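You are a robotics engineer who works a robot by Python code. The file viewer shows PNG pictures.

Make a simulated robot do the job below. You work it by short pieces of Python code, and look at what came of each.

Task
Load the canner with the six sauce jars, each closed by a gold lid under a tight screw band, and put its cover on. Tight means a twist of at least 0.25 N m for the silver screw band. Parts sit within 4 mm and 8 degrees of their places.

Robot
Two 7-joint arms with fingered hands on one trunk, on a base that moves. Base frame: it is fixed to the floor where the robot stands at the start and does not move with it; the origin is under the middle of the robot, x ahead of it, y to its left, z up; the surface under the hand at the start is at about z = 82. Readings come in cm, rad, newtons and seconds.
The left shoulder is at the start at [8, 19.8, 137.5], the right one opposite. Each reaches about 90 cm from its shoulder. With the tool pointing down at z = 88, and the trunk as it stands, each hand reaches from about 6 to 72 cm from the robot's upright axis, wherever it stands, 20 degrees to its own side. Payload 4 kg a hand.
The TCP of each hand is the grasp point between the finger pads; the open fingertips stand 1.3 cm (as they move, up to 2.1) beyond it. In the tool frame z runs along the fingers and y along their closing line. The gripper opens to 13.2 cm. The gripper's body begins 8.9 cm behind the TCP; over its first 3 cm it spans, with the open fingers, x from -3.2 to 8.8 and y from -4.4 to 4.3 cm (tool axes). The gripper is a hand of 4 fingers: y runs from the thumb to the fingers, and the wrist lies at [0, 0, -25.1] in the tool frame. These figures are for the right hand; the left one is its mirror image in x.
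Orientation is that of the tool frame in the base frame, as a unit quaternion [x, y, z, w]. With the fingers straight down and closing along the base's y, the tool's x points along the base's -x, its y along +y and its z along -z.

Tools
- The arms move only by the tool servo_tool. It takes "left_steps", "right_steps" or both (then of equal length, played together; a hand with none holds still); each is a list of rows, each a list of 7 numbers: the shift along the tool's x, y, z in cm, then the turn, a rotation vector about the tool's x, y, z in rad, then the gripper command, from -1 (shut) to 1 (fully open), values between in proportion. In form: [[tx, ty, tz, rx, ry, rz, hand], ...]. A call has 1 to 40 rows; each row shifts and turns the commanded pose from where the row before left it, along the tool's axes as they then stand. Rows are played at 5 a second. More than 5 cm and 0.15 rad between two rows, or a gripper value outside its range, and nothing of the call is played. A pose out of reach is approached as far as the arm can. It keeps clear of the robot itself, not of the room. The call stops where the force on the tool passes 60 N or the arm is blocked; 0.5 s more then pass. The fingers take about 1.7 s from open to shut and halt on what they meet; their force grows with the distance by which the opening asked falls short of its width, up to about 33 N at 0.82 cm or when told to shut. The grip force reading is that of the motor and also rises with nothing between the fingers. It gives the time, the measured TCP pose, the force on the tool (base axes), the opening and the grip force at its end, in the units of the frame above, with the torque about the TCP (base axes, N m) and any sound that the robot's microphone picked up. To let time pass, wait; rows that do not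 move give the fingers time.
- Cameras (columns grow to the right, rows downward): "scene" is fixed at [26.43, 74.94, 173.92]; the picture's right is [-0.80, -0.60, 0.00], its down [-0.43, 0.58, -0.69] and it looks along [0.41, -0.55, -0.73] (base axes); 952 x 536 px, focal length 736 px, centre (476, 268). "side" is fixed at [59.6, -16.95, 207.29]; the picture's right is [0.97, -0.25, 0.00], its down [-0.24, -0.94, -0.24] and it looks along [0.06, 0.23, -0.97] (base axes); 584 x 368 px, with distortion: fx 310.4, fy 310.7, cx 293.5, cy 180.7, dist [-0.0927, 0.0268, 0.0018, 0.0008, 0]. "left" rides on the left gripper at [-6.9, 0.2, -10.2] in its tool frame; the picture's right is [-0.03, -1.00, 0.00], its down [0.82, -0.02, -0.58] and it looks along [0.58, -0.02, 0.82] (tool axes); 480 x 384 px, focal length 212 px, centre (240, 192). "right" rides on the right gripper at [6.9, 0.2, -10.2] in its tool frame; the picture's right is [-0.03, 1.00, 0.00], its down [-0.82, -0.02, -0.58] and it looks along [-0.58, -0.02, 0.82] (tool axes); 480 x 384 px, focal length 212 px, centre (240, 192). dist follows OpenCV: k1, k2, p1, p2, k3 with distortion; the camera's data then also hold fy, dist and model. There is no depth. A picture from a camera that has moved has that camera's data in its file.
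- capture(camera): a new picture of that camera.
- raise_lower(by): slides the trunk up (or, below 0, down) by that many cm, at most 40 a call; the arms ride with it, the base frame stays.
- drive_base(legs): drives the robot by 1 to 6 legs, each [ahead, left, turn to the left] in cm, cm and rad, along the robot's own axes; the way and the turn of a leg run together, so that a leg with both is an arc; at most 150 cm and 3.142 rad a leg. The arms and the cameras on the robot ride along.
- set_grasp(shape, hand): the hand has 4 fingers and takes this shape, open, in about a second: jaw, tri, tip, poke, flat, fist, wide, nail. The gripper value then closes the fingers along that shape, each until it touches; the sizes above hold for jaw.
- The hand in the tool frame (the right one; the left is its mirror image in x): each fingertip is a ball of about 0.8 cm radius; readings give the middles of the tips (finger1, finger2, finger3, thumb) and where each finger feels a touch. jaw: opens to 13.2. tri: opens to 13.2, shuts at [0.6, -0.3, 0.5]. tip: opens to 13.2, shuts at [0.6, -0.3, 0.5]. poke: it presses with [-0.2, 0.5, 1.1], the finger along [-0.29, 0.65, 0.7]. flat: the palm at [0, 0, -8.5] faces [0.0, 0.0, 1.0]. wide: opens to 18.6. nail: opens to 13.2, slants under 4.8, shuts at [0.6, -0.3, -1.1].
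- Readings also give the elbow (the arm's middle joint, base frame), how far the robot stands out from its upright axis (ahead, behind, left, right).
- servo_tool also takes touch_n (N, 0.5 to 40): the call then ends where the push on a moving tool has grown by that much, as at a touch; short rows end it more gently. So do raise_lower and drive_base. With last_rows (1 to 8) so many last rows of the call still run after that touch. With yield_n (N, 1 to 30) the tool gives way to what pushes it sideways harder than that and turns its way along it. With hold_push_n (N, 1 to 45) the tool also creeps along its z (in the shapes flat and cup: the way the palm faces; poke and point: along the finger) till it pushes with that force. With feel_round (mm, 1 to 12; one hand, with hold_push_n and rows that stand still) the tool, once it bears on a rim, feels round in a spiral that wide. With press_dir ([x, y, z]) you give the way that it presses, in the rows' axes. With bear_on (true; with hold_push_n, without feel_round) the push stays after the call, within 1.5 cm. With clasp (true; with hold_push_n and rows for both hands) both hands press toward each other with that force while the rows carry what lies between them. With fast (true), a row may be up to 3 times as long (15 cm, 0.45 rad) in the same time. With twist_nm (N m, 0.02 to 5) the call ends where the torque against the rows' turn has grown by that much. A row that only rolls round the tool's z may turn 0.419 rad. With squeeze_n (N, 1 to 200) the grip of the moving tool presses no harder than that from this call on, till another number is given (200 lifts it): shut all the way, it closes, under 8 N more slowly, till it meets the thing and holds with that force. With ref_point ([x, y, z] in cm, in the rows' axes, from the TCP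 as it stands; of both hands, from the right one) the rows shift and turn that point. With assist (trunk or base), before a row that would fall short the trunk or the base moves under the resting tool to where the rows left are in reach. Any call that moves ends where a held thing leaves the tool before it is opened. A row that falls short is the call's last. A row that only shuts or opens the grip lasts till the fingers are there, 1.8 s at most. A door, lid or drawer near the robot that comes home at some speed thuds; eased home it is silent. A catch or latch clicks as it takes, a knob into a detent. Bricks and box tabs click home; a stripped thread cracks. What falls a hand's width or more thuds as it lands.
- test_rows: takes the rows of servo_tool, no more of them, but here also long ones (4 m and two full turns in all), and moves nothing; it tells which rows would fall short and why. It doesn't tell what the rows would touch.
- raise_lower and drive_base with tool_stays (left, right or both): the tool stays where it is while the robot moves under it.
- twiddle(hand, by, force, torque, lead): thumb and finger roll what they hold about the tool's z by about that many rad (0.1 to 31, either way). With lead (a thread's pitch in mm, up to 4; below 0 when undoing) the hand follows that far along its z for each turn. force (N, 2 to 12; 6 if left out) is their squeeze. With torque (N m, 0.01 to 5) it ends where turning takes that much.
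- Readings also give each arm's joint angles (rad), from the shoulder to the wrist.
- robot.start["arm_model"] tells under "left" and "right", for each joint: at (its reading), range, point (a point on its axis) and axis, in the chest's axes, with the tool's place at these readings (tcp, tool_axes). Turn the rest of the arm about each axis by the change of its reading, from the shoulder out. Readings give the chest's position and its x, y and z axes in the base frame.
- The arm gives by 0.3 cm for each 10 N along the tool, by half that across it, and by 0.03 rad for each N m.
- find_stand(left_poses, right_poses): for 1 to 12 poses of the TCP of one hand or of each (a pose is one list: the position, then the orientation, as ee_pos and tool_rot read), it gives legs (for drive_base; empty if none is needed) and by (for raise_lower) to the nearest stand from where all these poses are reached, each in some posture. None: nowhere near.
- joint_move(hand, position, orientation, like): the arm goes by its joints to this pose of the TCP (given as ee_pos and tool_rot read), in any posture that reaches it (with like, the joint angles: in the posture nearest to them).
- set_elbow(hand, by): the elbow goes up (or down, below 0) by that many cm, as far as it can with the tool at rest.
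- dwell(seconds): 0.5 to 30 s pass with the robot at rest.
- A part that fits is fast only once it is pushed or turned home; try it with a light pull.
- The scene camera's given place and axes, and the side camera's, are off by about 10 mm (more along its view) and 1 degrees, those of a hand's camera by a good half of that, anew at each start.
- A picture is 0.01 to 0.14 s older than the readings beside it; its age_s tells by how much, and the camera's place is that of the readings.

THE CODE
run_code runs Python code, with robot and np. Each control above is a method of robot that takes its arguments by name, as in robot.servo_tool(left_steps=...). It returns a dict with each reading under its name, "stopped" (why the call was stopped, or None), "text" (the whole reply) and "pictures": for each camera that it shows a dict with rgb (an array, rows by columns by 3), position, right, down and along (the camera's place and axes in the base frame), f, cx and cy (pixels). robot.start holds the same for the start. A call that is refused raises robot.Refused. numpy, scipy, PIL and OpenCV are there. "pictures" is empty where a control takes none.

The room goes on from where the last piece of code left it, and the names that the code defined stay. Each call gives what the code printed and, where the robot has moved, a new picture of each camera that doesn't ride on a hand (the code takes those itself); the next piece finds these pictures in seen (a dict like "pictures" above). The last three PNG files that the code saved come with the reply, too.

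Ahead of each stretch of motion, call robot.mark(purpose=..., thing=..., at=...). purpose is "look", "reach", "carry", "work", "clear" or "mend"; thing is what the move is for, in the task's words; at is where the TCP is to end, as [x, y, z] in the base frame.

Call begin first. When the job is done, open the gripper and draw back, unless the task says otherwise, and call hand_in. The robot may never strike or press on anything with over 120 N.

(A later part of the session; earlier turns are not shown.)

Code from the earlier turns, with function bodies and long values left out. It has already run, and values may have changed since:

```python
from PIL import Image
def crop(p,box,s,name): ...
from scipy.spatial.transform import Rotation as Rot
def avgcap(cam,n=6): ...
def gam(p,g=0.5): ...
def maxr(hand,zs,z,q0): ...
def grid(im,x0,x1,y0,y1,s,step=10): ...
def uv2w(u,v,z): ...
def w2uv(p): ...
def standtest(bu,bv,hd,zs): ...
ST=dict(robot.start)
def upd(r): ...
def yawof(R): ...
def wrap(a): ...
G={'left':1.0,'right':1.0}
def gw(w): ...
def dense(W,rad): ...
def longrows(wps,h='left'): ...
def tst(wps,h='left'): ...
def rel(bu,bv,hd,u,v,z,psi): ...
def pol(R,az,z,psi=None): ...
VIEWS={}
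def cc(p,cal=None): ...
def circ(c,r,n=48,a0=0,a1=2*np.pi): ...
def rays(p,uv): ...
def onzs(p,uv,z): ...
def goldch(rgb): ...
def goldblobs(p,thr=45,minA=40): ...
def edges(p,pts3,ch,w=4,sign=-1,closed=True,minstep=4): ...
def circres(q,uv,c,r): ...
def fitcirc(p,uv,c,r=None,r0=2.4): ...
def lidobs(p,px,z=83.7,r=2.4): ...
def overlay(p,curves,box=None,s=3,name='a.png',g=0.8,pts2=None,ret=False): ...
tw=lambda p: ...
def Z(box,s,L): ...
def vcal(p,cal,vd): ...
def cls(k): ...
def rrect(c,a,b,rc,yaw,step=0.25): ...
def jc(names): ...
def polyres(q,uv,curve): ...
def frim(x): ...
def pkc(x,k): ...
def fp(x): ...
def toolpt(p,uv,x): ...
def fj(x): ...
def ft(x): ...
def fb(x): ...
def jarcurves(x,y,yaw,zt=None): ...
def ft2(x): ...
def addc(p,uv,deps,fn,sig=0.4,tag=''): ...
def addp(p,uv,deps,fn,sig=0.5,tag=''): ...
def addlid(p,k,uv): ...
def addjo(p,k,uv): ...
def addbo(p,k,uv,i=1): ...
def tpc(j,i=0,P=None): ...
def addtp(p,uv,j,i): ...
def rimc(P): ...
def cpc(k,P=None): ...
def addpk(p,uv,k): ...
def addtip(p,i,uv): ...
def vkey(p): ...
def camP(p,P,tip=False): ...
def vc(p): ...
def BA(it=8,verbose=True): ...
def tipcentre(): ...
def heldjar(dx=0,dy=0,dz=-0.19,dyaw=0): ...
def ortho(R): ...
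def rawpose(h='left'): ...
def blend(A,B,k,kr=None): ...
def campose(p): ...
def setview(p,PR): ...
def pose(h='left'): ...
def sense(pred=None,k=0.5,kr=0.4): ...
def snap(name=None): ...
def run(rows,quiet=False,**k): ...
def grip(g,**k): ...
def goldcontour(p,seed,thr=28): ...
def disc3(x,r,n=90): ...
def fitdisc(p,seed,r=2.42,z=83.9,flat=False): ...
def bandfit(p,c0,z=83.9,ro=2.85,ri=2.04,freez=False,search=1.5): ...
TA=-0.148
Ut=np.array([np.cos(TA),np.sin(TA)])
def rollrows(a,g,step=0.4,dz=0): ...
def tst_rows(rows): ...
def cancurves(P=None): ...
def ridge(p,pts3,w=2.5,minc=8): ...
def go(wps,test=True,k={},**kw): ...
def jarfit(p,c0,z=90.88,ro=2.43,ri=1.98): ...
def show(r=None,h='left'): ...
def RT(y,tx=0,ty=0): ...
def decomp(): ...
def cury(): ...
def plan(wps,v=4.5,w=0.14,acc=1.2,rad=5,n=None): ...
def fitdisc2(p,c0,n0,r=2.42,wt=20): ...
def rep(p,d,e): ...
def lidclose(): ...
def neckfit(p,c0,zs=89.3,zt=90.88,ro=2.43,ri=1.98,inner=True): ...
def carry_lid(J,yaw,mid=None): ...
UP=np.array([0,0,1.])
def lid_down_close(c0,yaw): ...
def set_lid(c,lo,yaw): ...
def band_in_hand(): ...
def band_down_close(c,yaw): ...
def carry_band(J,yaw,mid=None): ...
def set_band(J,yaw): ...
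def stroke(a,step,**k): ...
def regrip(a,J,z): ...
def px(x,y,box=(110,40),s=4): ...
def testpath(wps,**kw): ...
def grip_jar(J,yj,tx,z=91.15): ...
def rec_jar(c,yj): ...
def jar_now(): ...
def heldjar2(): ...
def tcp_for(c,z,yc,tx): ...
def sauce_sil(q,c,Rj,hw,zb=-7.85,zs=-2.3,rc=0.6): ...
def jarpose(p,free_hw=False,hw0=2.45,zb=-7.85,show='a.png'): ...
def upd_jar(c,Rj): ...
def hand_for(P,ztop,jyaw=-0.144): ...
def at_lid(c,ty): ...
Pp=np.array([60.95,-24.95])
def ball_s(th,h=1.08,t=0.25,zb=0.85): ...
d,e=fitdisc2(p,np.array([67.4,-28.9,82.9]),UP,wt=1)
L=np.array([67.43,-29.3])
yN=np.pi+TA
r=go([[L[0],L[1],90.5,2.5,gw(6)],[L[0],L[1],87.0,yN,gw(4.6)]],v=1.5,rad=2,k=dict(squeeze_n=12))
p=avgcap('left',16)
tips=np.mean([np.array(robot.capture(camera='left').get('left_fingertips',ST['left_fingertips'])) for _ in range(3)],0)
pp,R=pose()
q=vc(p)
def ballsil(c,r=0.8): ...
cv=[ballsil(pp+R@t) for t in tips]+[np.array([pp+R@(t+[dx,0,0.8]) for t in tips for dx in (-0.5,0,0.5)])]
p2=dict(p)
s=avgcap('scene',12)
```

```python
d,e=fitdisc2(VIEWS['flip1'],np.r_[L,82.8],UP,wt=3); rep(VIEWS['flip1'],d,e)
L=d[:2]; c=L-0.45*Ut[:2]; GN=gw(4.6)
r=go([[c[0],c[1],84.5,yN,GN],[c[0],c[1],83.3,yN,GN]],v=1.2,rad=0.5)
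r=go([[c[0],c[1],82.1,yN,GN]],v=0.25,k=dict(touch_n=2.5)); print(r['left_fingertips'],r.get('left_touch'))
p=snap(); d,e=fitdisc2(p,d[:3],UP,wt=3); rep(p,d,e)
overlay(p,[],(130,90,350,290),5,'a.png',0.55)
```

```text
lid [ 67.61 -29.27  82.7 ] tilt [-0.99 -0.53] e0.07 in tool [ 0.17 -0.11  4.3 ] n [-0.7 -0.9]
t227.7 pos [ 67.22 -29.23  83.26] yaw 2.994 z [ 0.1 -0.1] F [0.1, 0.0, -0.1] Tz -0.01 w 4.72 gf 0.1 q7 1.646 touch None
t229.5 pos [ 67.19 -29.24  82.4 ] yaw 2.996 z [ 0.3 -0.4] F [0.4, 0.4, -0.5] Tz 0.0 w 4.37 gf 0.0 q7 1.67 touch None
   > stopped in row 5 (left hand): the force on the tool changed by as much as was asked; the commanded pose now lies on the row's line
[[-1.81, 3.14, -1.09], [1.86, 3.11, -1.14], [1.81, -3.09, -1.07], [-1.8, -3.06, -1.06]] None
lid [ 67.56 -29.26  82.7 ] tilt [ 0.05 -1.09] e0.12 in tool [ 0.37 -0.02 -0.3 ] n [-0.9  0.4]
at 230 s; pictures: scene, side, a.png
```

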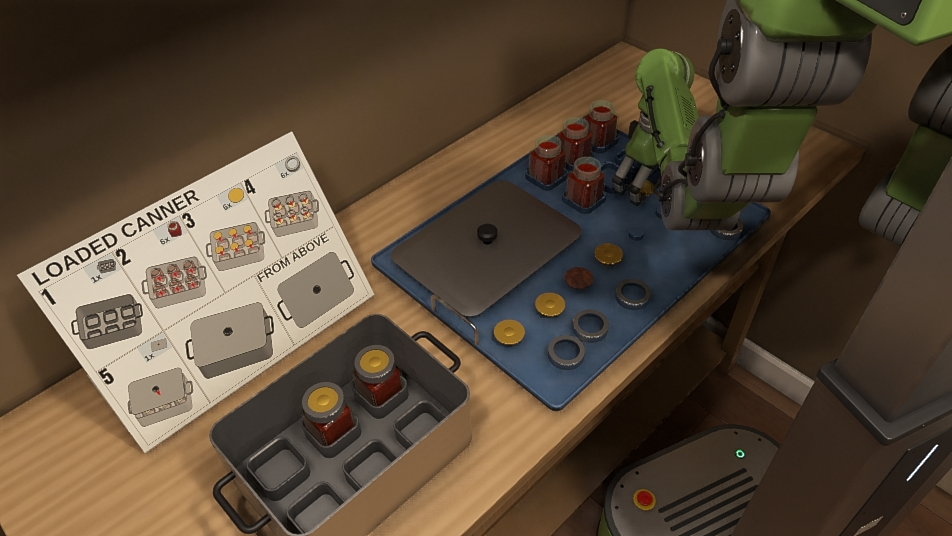

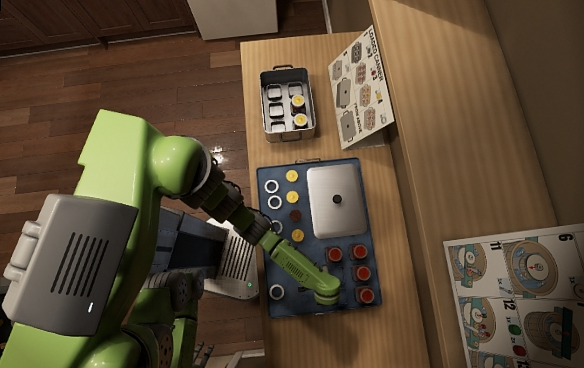

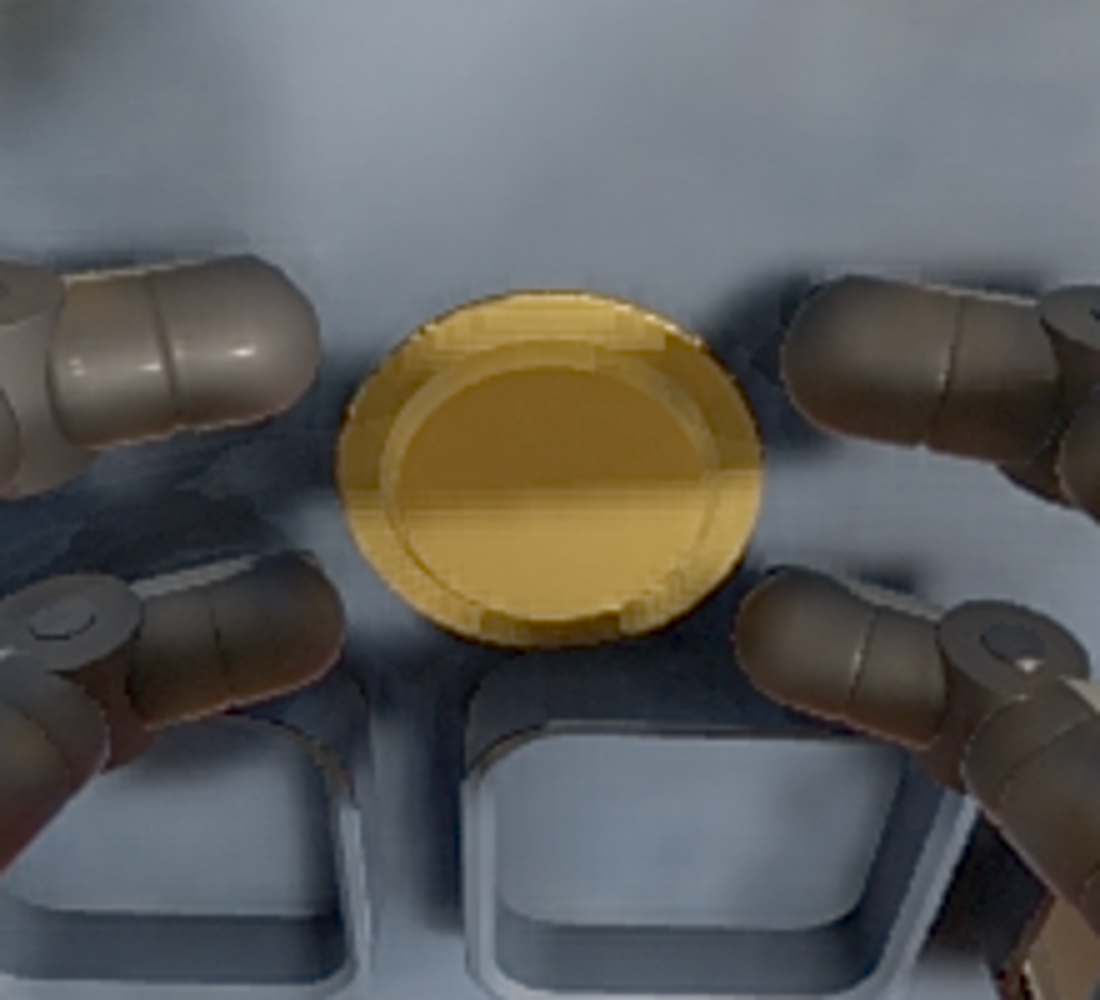

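```python
r=run([[0,0,0,0,0,0,GN]]*3,hold_push_n=3); print(r['left_fingertips'],r.get('left_touch'))
r=run([[0,0,0,0,0,0,-1.0]],hold_push_n=3,squeeze_n=5); print(r['text'][:900])
p=snap(); d,e=fitdisc2(p,d[:3],UP,wt=3); rep(p,d,e)
overlay(p,[],(130,90,350,290),5,'a.png',0.55)
```

```text
t230.2 pos [ 67.18 -29.23  82.37] yaw 2.996 z [ 0.4 -0.5] F [0.9, -0.3, 3.0] Tz 0.04 w 4.37 gf 0.0 q7 1.672 touch [-0.26, -0.12, -0.3, -0.38]
[[-1.81, 3.14, -1.09], [1.86, 3.11, -1.14], [1.81, -3.09, -1.07], [-1.8, -3.06, -1.06]] [[-2.03, 2.66, -0.26], [1.58, 2.82, -0.12], [1.6, -2.72, -0.3], [-1.93, -2.87, -0.38]]
t230.9 pos [ 67.19 -29.25  82.36] yaw 2.996 z [ 0.5 -0.4] F [-0.2, 0.4, 4.4] Tz -0.03 w 3.54 gf 0.0 q7 1.674 touch [-0.3, -0.31, -0.32, -0.35]
time: 230.9
left_ee_pos: [67.21, -29.23, 82.38]
left_tool_rot: [0.997, -0.073, 0.003, 0.002]
left_force: [-0.2, 0.4, 4.4]
left_wrist_torque: [0.01, -0.05, -0.03]
left_width: 3.54
left_grasp_force: 0.0
left_shape: nail
left_fingertips: [[-1.84, 2.32, -1.17], [1.78, 2.56, -1.03], [1.82, -2.54, -1.12], [-1.88, -2.37, -1.07]]
left_touch: [[-1.39, 1.94, -0.3], [1.47, 2.14, -0.31], [1.54, -2.08, -0.32], [-1.6, -2.16, -0.35]]
left_joint angles: [-0.45, 0.209, 0.183, 1.285, 2.449, 2.056, 1.674]
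left_elbow: [49.16, -4.04, 107.7]
right_ee_pos: [19.34, -45.07, 94.23]
right_tool_rot: [0.242, 0.97, 0.001, -0.001]
right_force: [-0.8, -0.4, -0.5]
right_wrist_torque: [0.01, 0.0, 0.0]
right_width: 13.2
right_grasp_force: 0.0
right_shape: jaw
right_fingertips: [[1.81, 7.43, 0.52], [-1.84, 7.44, 0.45], [-1.81, -7.44, 0.46], [1.85, -7.38, 0.47]]
right_joint angles: [1.278, -0.733, 0.485, 2.288, 1.916, 2.784
lid [ 67.37 -29.33  82.75] tilt [-0.35 -0.62] e0.12 in tool [ 0.19  0.05 -0.39] n [-0.4 -0.1]
at 231 s; pictures: scene, side, a.png
```

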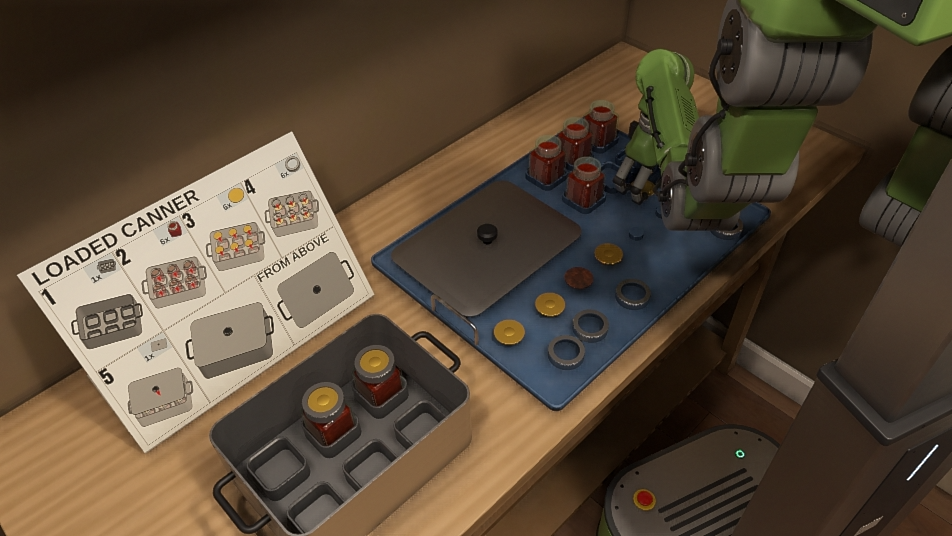

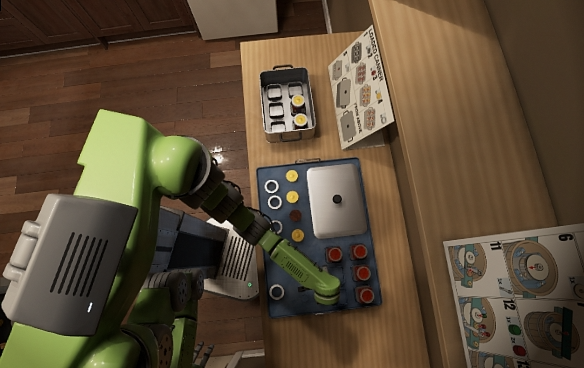

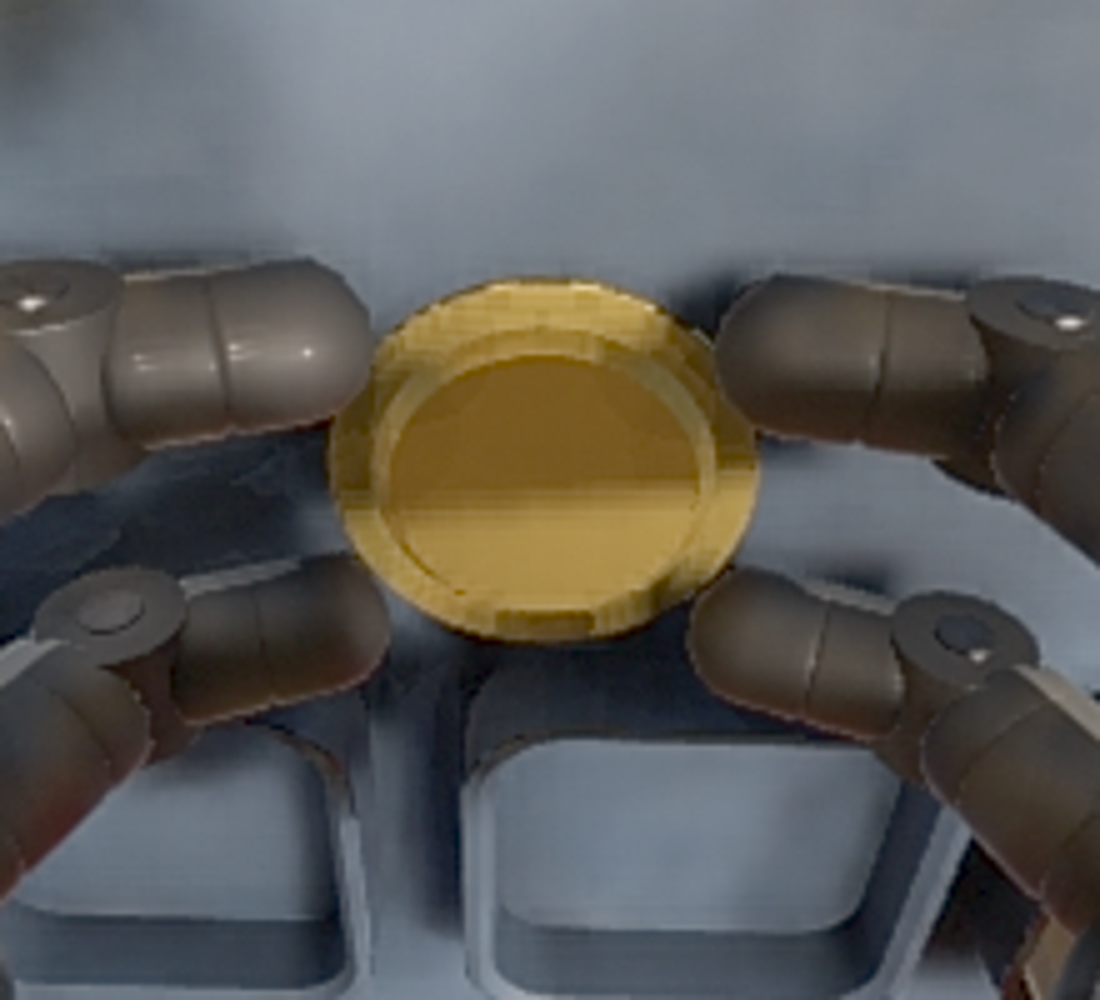

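```python
r=run([[0,0,0,0,0,0,-1.0]]*2,hold_push_n=3); print(r['left_fingertips'],r.get('left_touch'))
p=snap(); d,e=fitdisc2(p,d[:3],UP,wt=3); rep(p,d,e)
r=run([[0,0,-0.3,0,0,0,-1.0],[0,0,-0.35,0,0,0,-1.0]]); print(r['left_fingertips'],r.get('left_touch'))
p=snap(); d,e=fitdisc2(p,d[:3]+[0,0,0.4],UP,wt=3); rep(p,d,e)
overlay(p,[],(130,90,350,290),5,'a.png',0.55)
```

```text
t231.6 pos [ 67.17 -29.26  82.37] yaw 2.996 z [ 0.7 -0.4] F [-0.9, -1.5, 3.8] Tz -0.05 w 3.32 gf 6.3 q7 1.674 touch [-0.33, -0.32, -0.33, -0.4]
[[-1.79, 2.25, -1.03], [1.8, 2.52, -1.09], [1.77, -2.58, -1.09], [-1.88, -2.37, -1.07]] [[-1.43, 1.83, -0.33], [1.35, 2.05, -0.32], [1.33, -2.12, -0.33], [-1.4, -1.92, -0.4]]
lid [ 67.36 -29.29  82.73] tilt [-0.32 -0.75] e0.11 in tool [ 0.2  -0.   -0.36] n [-0.4 -0. ]
t232.4 pos [ 67.14 -29.29  82.93] yaw 2.995 z [ 0.6 -0.4] F [-0.4, 0.1, -0.3] Tz 0.02 w 3.27 gf 3.3 q7 1.658 touch [-0.24, -0.3, -0.27, -0.35]
[[-1.79, 2.25, -1.03], [1.8, 2.52, -1.09], [1.82, -2.55, -0.99], [-1.87, -2.4, -1.07]] [[-1.39, 1.89, -0.24], [1.46, 1.99, -0.3], [1.38, -2.13, -0.27], [-1.38, -1.94, -0.35]]
lid [ 67.33 -29.27  83.3 ] tilt [-1.23 -0.17] e0.13 in tool [ 0.18 -0.05 -0.37] n [ 0. -1.]
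at 232 s; pictures: scene, side, a.png
```

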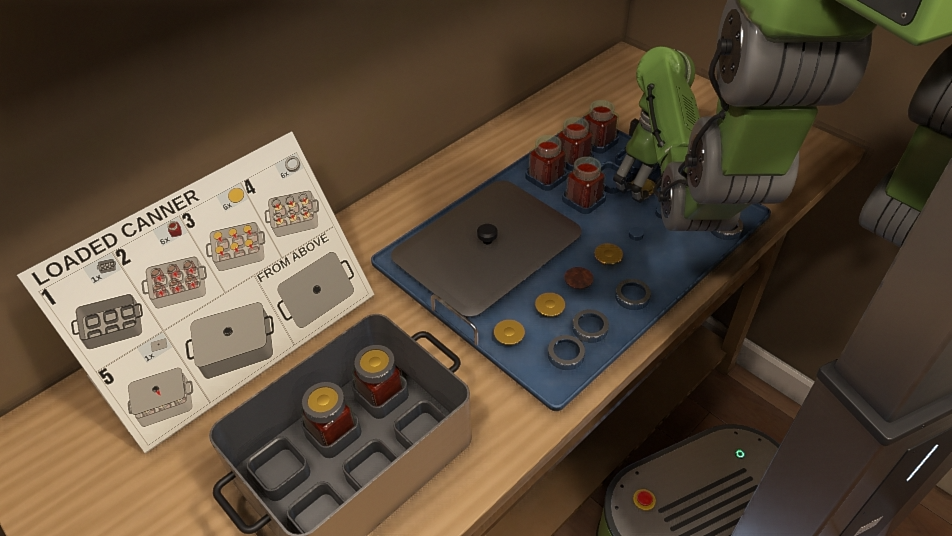

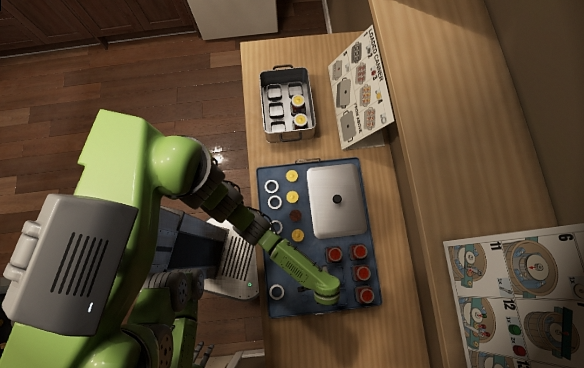

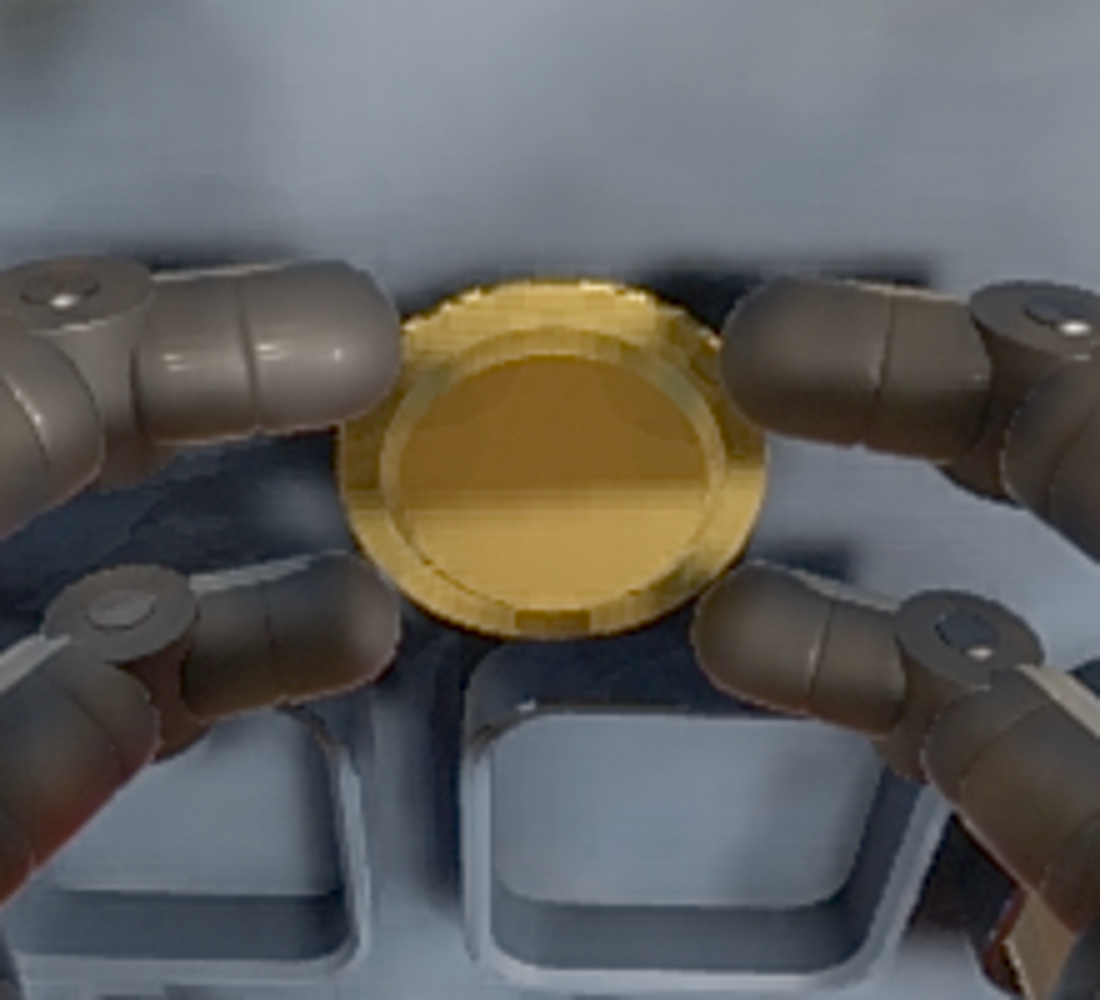

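```python
p=VIEWS['flip1']; q=vc(p); Rt=p['Rt']; tc=p['tcp']
def on_toolx(px,x):
    a=onzs(q,np.array([px]),80.0)[0]; o=Rt.T@(q['position']-tc); dd=Rt.T@(a-q['position']); return o+dd*(x-o[0])/dd[0]
for nm,px,x in (('near L knuckle',(110+120/9,130+165/9),-2.65),('far L knuckle',(110+290/9,130+752/9),0.95),('near R knuckle',(268+815/9,130+225/9),-2.65),('far R knuckle',(268+585/9,130+795/9),0.95)):
    print(nm,on_toolx(np.array(px)-0.5,x))
# lid cross-section: a along from front edge, b thickness from flat face
POLY=np.array([[0,0],[0,0.17],[0.48,0.17],[0.72,0.40],[4.12,0.40],[4.36,0.17],[4.84,0.17],[4.84,0]])
PD=np.vstack([np.linspace(POLY[i],POLY[(i+1)%8],80) for i in range(8)])
def lidpose(th,h=1.08):
    ea=np.array([-np.cos(th),np.sin(th)]); eb=np.array([np.sin(th),np.cos(th)])
    Q=np.outer(PD[:,0],ea)+np.outer(PD[:,1],eb); z0=-Q[:,1].min(); Q[:,1]+=z0
    s0=-Q[Q[:,1]<=h,0].max(); o=np.array([s0,z0])
    return o+4.42*ea+0.06*eb, o+2.42*ea+0.1*eb
for th in range(0,140,10): print(th,*lidpose(np.radians(th)))
print(pose()[0],snap()['tips'])
```

```text
near L knuckle [-2.65  4.99 -2.01]
far L knuckle [ 0.95  5.02 -2.05]
near R knuckle [-2.65 -5.07 -1.87]
far R knuckle [ 0.95 -4.96 -2.  ]
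0 [-4.42  0.06] [-2.42  0.1 ]
10 [-4.37  0.83] [-2.4   0.52]
20 [-4.19  1.57] [-2.3   0.92]
30 [-3.88  2.26] [-2.13  1.3 ]
40 [-3.46  2.89] [-1.9   1.63]
50 [-2.93  3.42] [-1.61  1.92]
60 [-2.31  3.86] [-1.27  2.15]
70 [-1.62  4.17] [-0.89  2.31]
80 [-0.98  4.36] [-0.59  2.4 ]
90 [-0.34  4.42] [-0.3   2.42]
100 [0.24 4.37] [-0.07  2.4 ]
110 [0.78 4.19] [0.14 2.3 ]
120 [1.23 3.88] [0.27 2.13]
130 [1.56 3.46] [0.31 1.9 ]
[ 67.14 -29.29  82.93] [[-1.79  2.25 -1.03]
 [ 1.8   2.52 -1.09]
 [ 1.82 -2.55 -0.99]
 [-1.87 -2.4  -1.07]]
at 232 s; pictures: none, as the robot has not moved
```

```python
azf=np.radians(118); ef=np.array([np.cos(azf),np.sin(azf)]); yF=azf+np.pi/2; TXF=0.14
lo=np.array([0.12,-0.03,-0.37]); Lc=Pp-3.85*ef; RF=RT(yF,TXF,0); tF=Lc-(RF@lo)[:2]; print(yF,Lc,tF)
robot.mark(purpose='mend',thing='upside-down gold lid, to the foot of a post to turn it over',at=[float(tF[0]),float(tF[1]),82.9])
p=pose()[0]
r=go([[p[0]-0.5,p[1],83.75,yN,-1,0,0],[*(tF-1.2*ef),83.75,yF,-1,TXF,0],[*tF,83.5,yF,-1,TXF,0],[*tF,82.95,yF,-1,TXF,0]],v=0.9,w=0.12,acc=0.4,rad=[0.7,1,0.4])
print(r['left_fingertips'],r.get('left_touch'))
p,R=pose(); d,e=fitdisc2(snap(),p+R@lo,-R[:,2],wt=3); rep(snap(),d,e); print('gap to post',np.linalg.norm(d[:2]-Pp)-3.69)
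overlay(snap(),[disc3(d,2.42),circ([*Pp,83.68],1.27,40)],(130,90,380,290),4.5,'a.png',0.55)
```

```text
3.6302848441482056 [ 62.76 -28.35] [ 62.64 -28.39]
t234.7 pos [ 62.68 -28.34  82.87] yaw 3.619 z [-7.7 12.3] F [-0.1, 0.4, 0.2] Tz -0.02 w 3.25 gf 5.5 q7 2.224 touch [-0.29, -0.36, -0.2, -0.41]
[[-1.79, 2.25, -1.03], [1.81, 2.59, -0.94], [1.82, -2.55, -0.99], [-1.87, -2.4, -1.07]] [[-1.41, 1.78, -0.29], [1.3, 2.09, -0.36], [1.33, -2.14, -0.2], [-1.42, -1.9, -0.41]]
lid [ 62.86 -28.27  83.22] tilt [6.83 4.67] e0.17 in tool [ 0.19 -0.03 -0.35] n [ 0.3 -0.1]
gap to post 0.14216609032296956
at 235 s; pictures: scene, side, a.png
```

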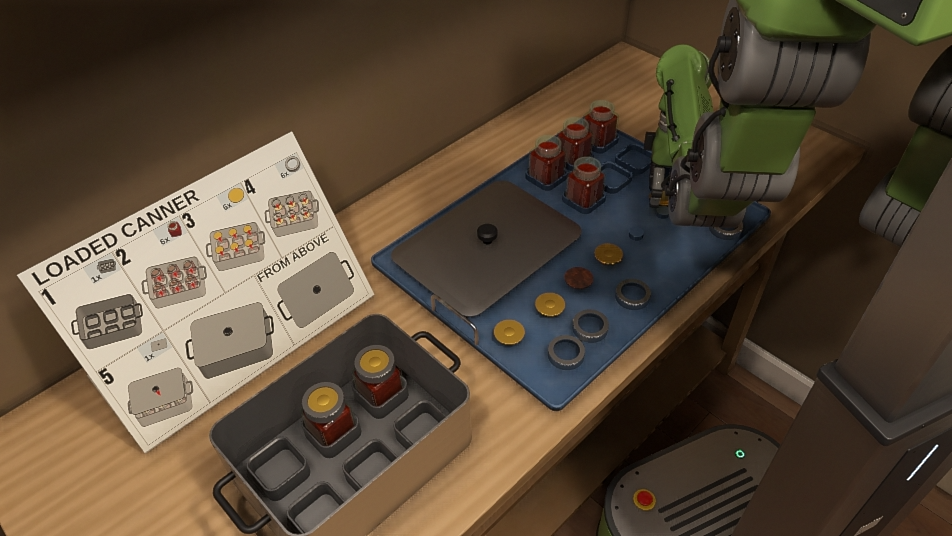

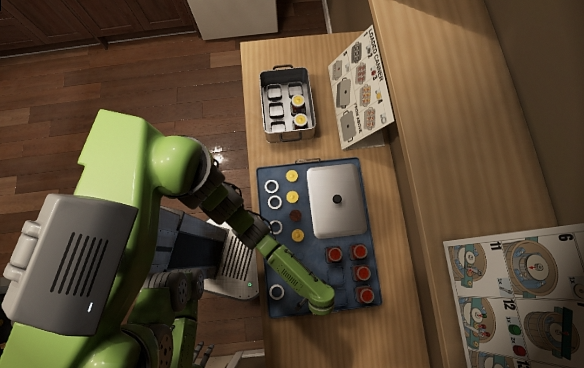

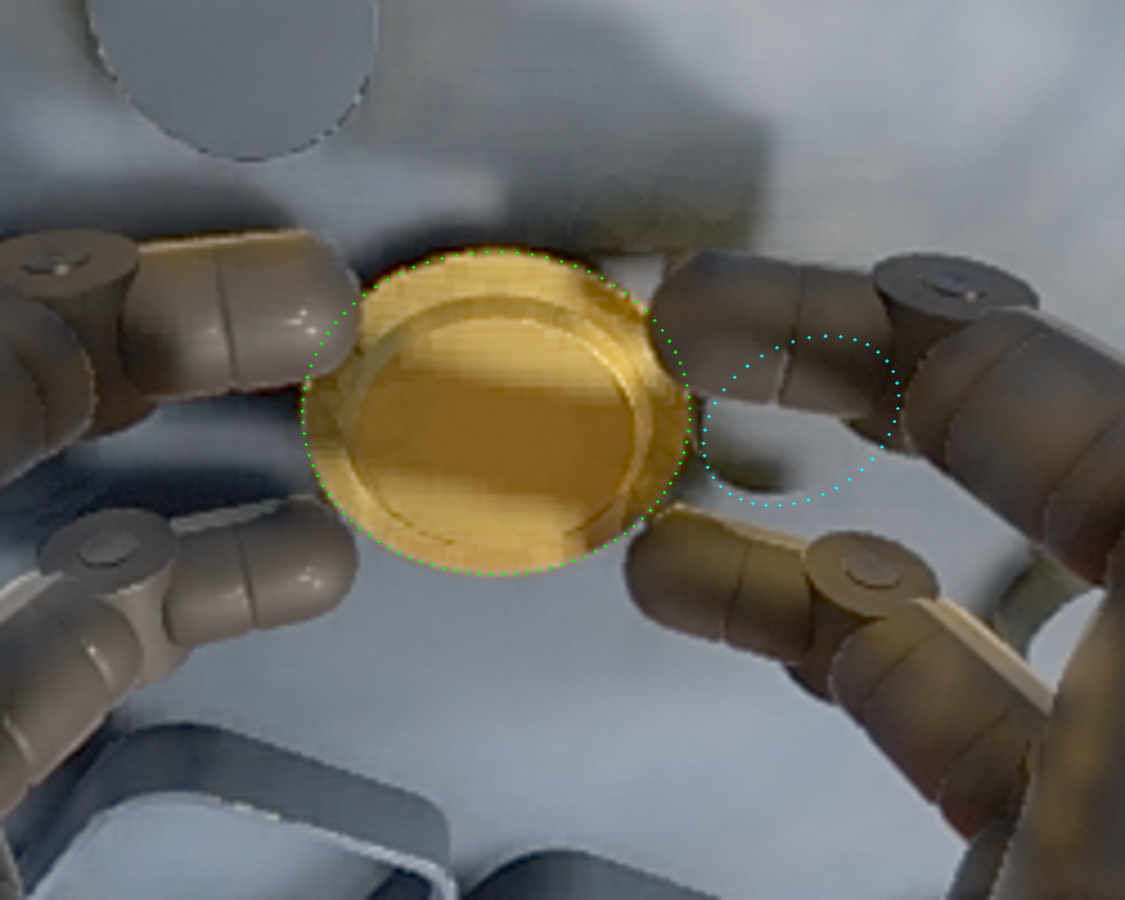

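```python
p=pose()[0]; GN=gw(4.4)
r=run([[0,0,0.03,0,0,0,GN]]); print(r['left_fingertips'],r.get('left_touch'))
p,R=pose(); d,e=fitdisc2(snap(),np.r_[d[:2],82.72],UP,wt=3); rep(snap(),d,e); print('gap to post',np.linalg.norm(d[:2]-Pp)-3.69)
overlay(snap(),[disc3(d,2.42),circ([*Pp,83.68],1.27,40)],(130,90,380,290),4.5,'a.png',0.55)
```

```text
t235.8 pos [ 62.67 -28.34  82.86] yaw 3.619 z [-7.7 12.3] F [-0.4, 0.2, 0.3] Tz -0.03 w 4.07 gf 0.1 q7 2.224 touch None
[[-1.79, 2.98, -1.12], [1.79, 2.97, -0.98], [1.81, -2.99, -0.94], [-2.03, -2.93, -0.98]] None
lid [ 62.82 -28.21  82.69] tilt [ 0.15 -0.15] e0.09 in tool [ 0.2  -0.02  0.17] n [-0.9 -8.2]
gap to post 0.06731837622818393
at 236 s; pictures: scene, side, a.png
```

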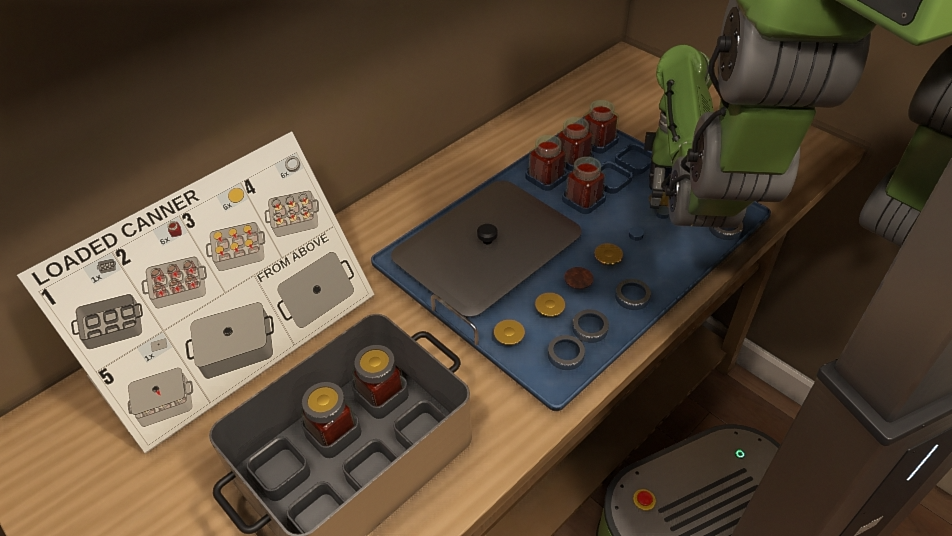

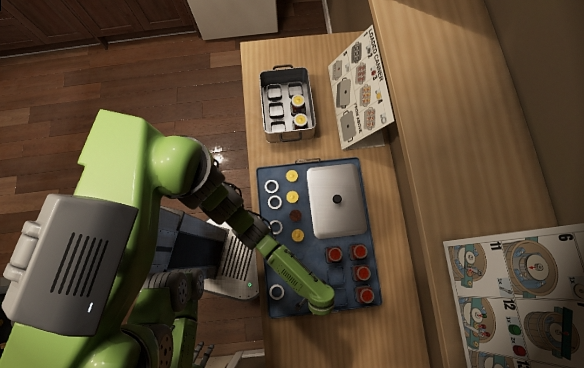

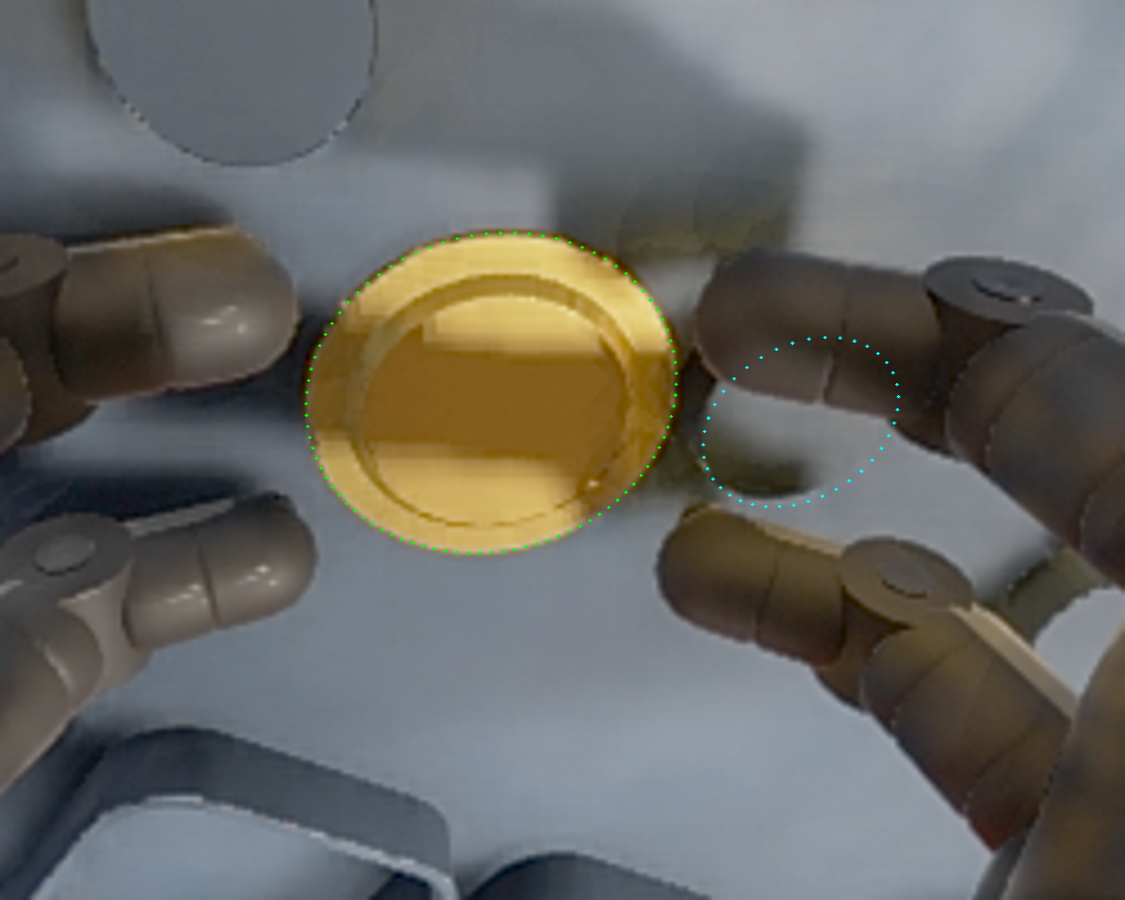

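```python
def wrows(ds,g,R=None):
    R=pose()[1] if R is None else R
    return [[*map(float,R.T@np.array(x,float)),0,0,0,g] for x in ds]
e3=np.r_[ef,0]; n3=np.array([ef[1],-ef[0],0])
p0=pose()[0]
r=run(wrows([0.04*n3-0.06*UP,0.15*e3,0.2*e3,0.15*e3,0.12*e3,0.08*e3,0*e3,0*e3],GN),hold_push_n=2)
print(r['left_fingertips'],r.get('left_touch'),'adv',(pose()[0]-p0)@e3,r.get('left_mean force'),'F along',np.array(r.get('left_mean force',r['left_force']))@e3)
p,R=pose(); d,e=fitdisc2(snap(),np.r_[d[:2],82.72],UP,wt=3); rep(snap(),d,e); print('gap to post',np.linalg.norm(d[:2]-Pp)-3.69)
overlay(snap(),[disc3(d,2.42),circ([*Pp,83.68],1.27,40)],(130,90,380,290),4.5,'a.png',0.55)
```

```text
t237.7 pos [ 62.52 -27.74  82.72] yaw 3.627 z [-7.5 12.1] F [0.3, 0.9, 2.5] Tz 0.0 w 4.31 gf 0.0 q7 2.225 touch [-0.32, -0.28, None, None]
[[-1.79, 2.98, -1.12], [1.75, 2.97, -1.12], [1.81, -2.99, -0.94], [-2.03, -2.93, -0.98]] [[-1.87, 3.14, -0.32], [1.82, 2.85, -0.28], None, None] adv 0.5939766328096834 [0.27, -0.93, 1.95] F along -0.9478985833109926
lid [ 62.85 -28.15  82.72] tilt [-0.06 -0.09] e0.10 in tool [ 0.1   0.51 -0.07] n [-0.6 -8.2]
gap to post 0.0350313328146834
at 238 s; pictures: scene, side, a.png
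```

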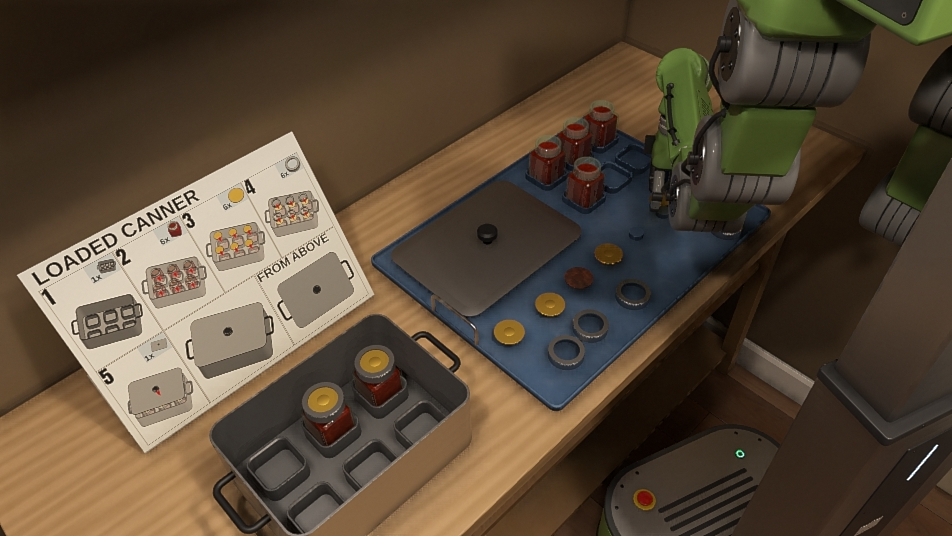

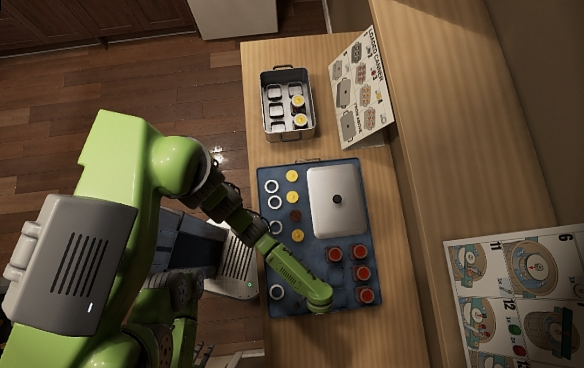

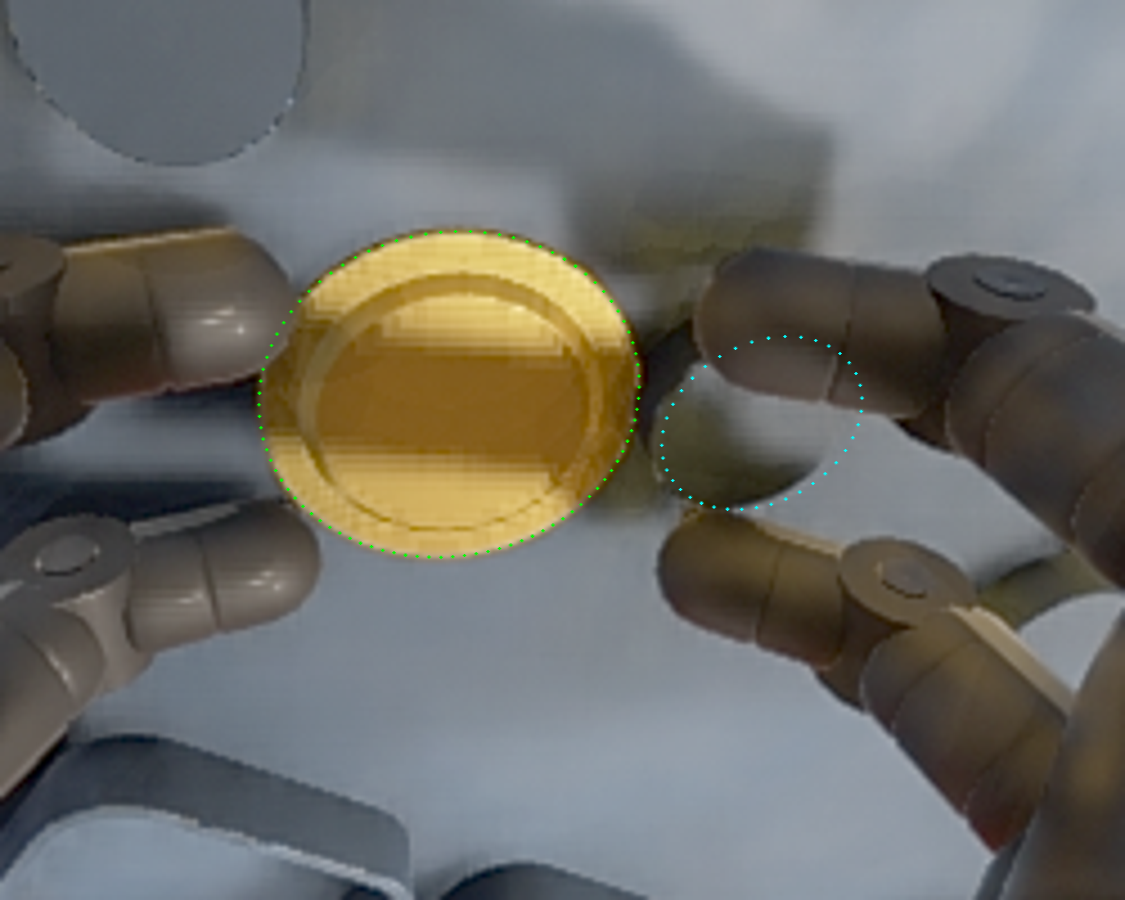

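```python
def status(g0):
    global d
    th=g0; c0=np.r_[Pp-ef*(1.27-lidpose(th)[1][0]),82.62+lidpose(th)[1][1]]
    best=None
    for c_,n_ in ((c0,np.r_[ef*np.sin(th),np.cos(th)]),):
        x,e=fitdisc2(snap(),c_,n_,wt=2)
    d=x; n=Rot.from_rotvec([x[3],x[4],0]).apply([0,0,1])
    F=np.array(ST['left_mean force'])
    print('theta %.1f side %.1f centre s %.2f lat %.2f z %.2f e %.2f | F e %.2f z %.2f'%(np.degrees(np.arctan2(n@e3,n[2])),np.degrees(n@n3),(x[:2]-Pp)@ef+1.27,(x[:2]-Pp)@n3[:2],x[2]-82.62,e,F@e3,F[2]),'model',lidpose(th)[1],ST['left_touch'])
    overlay(snap(),[disc3(x,2.42),circ([*Pp,83.68],1.27,40)],(110,70,380,290),4.2,'a.png',0.55)
r=run(wrows([0.08*e3,0.07*e3+0.03*UP,0*e3,0*e3],GN)); status(0.0)
pA=pose()[0].copy()
```

```text
t238.8 pos [ 62.42 -27.65  82.75] yaw 3.626 z [-7.4 12.1] F [1.7, -1.9, 2.4] Tz -0.01 w 4.3 gf 0.1 q7 2.222 touch [None, -0.19, None, None]
theta 0.0 side -0.3 centre s -2.48 lat 0.15 z 0.03 e 0.10 | F e -1.42 z 2.37 model [-2.42  0.1 ] [None, [1.84, 2.73, -0.19], None, None]
at 239 s; pictures: scene, side, a.png
```

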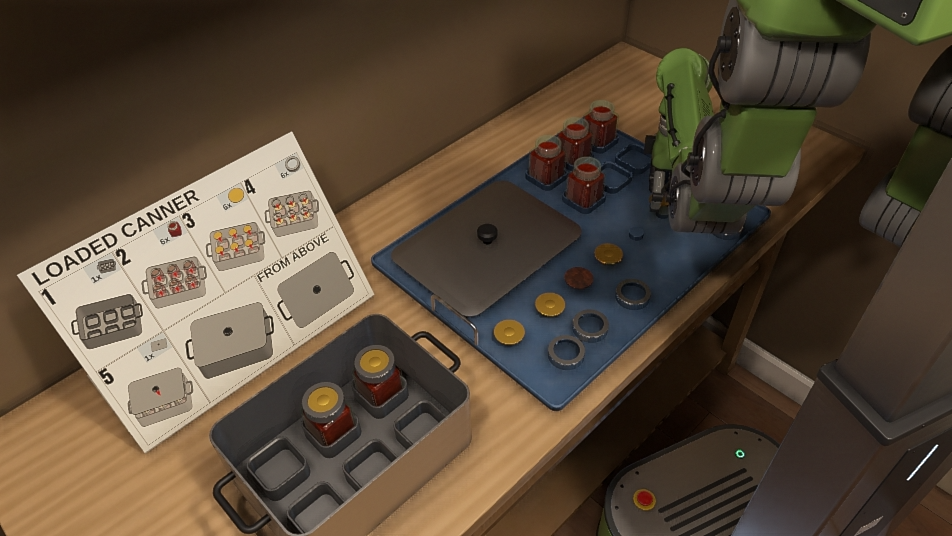

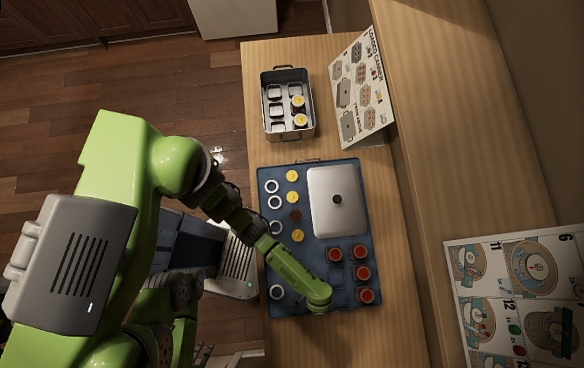

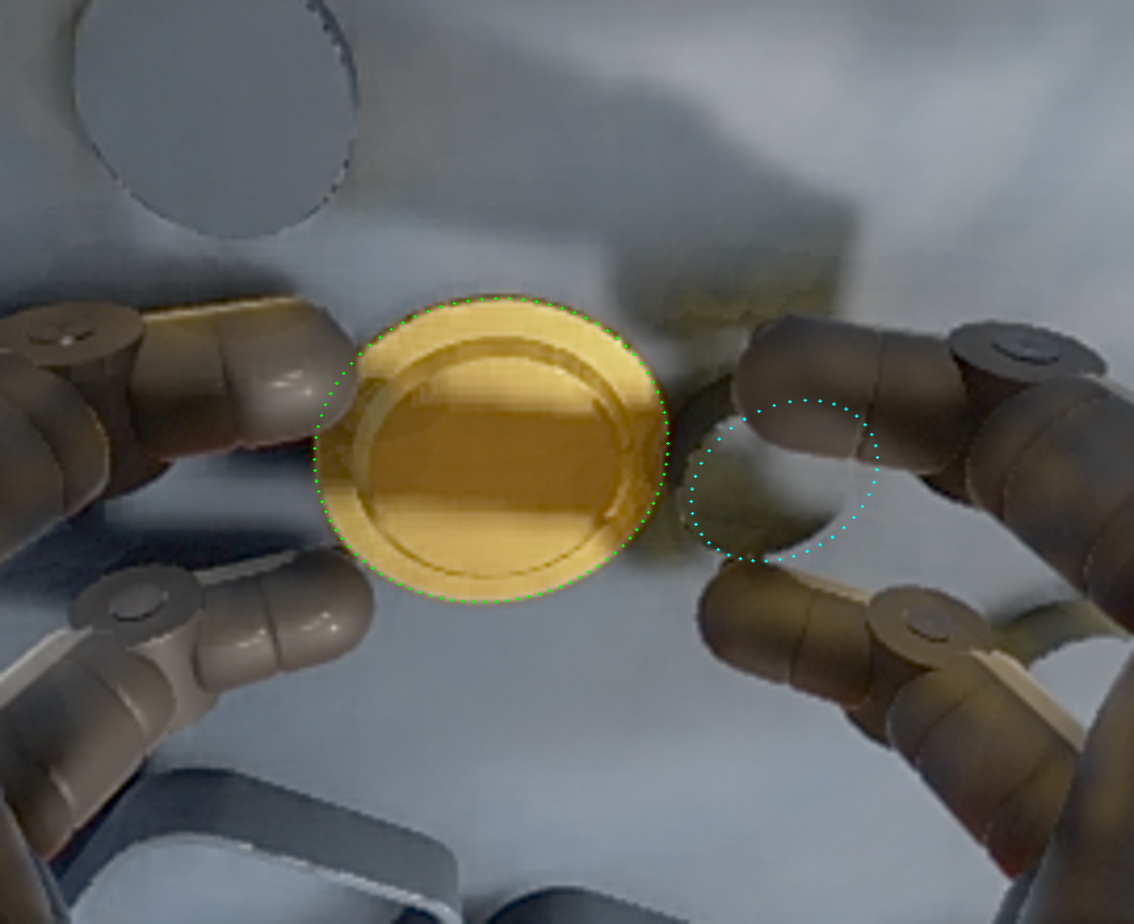

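```python
r=run(wrows([0.08*e3+0.02*n3,0.07*e3+0.02*n3,0*e3,0*e3],GN)); status(0.0); rep(snap(),d,0); print(r['left_fingertips'])
```

```text
t240.0 pos [ 62.38 -27.53  82.75] yaw 3.627 z [-7.4 12.1] F [2.5, -3.2, 1.1] Tz 0.0 w 4.37 gf 0.0 q7 2.218 touch [-0.21, -0.25, None, None]
theta -0.2 side 0.1 centre s -2.43 lat 0.13 z 0.04 e 0.10 | F e -4.16 z 1.49 model [-2.42  0.1 ] [[-1.37, 2.69, -0.21], [1.57, 2.74, -0.25], None, None]
lid [ 62.8  -28.15  82.66] tilt [0.12 0.14] e0.00 in tool [ 0.08  0.75 -0.02] n [-0.5 -7.9]
[[-1.78, 3.12, -1.0], [1.76, 3.13, -0.97], [1.81, -2.99, -0.94], [-2.03, -2.93, -0.98]]
at 240 s; pictures: scene, side, a.png
```

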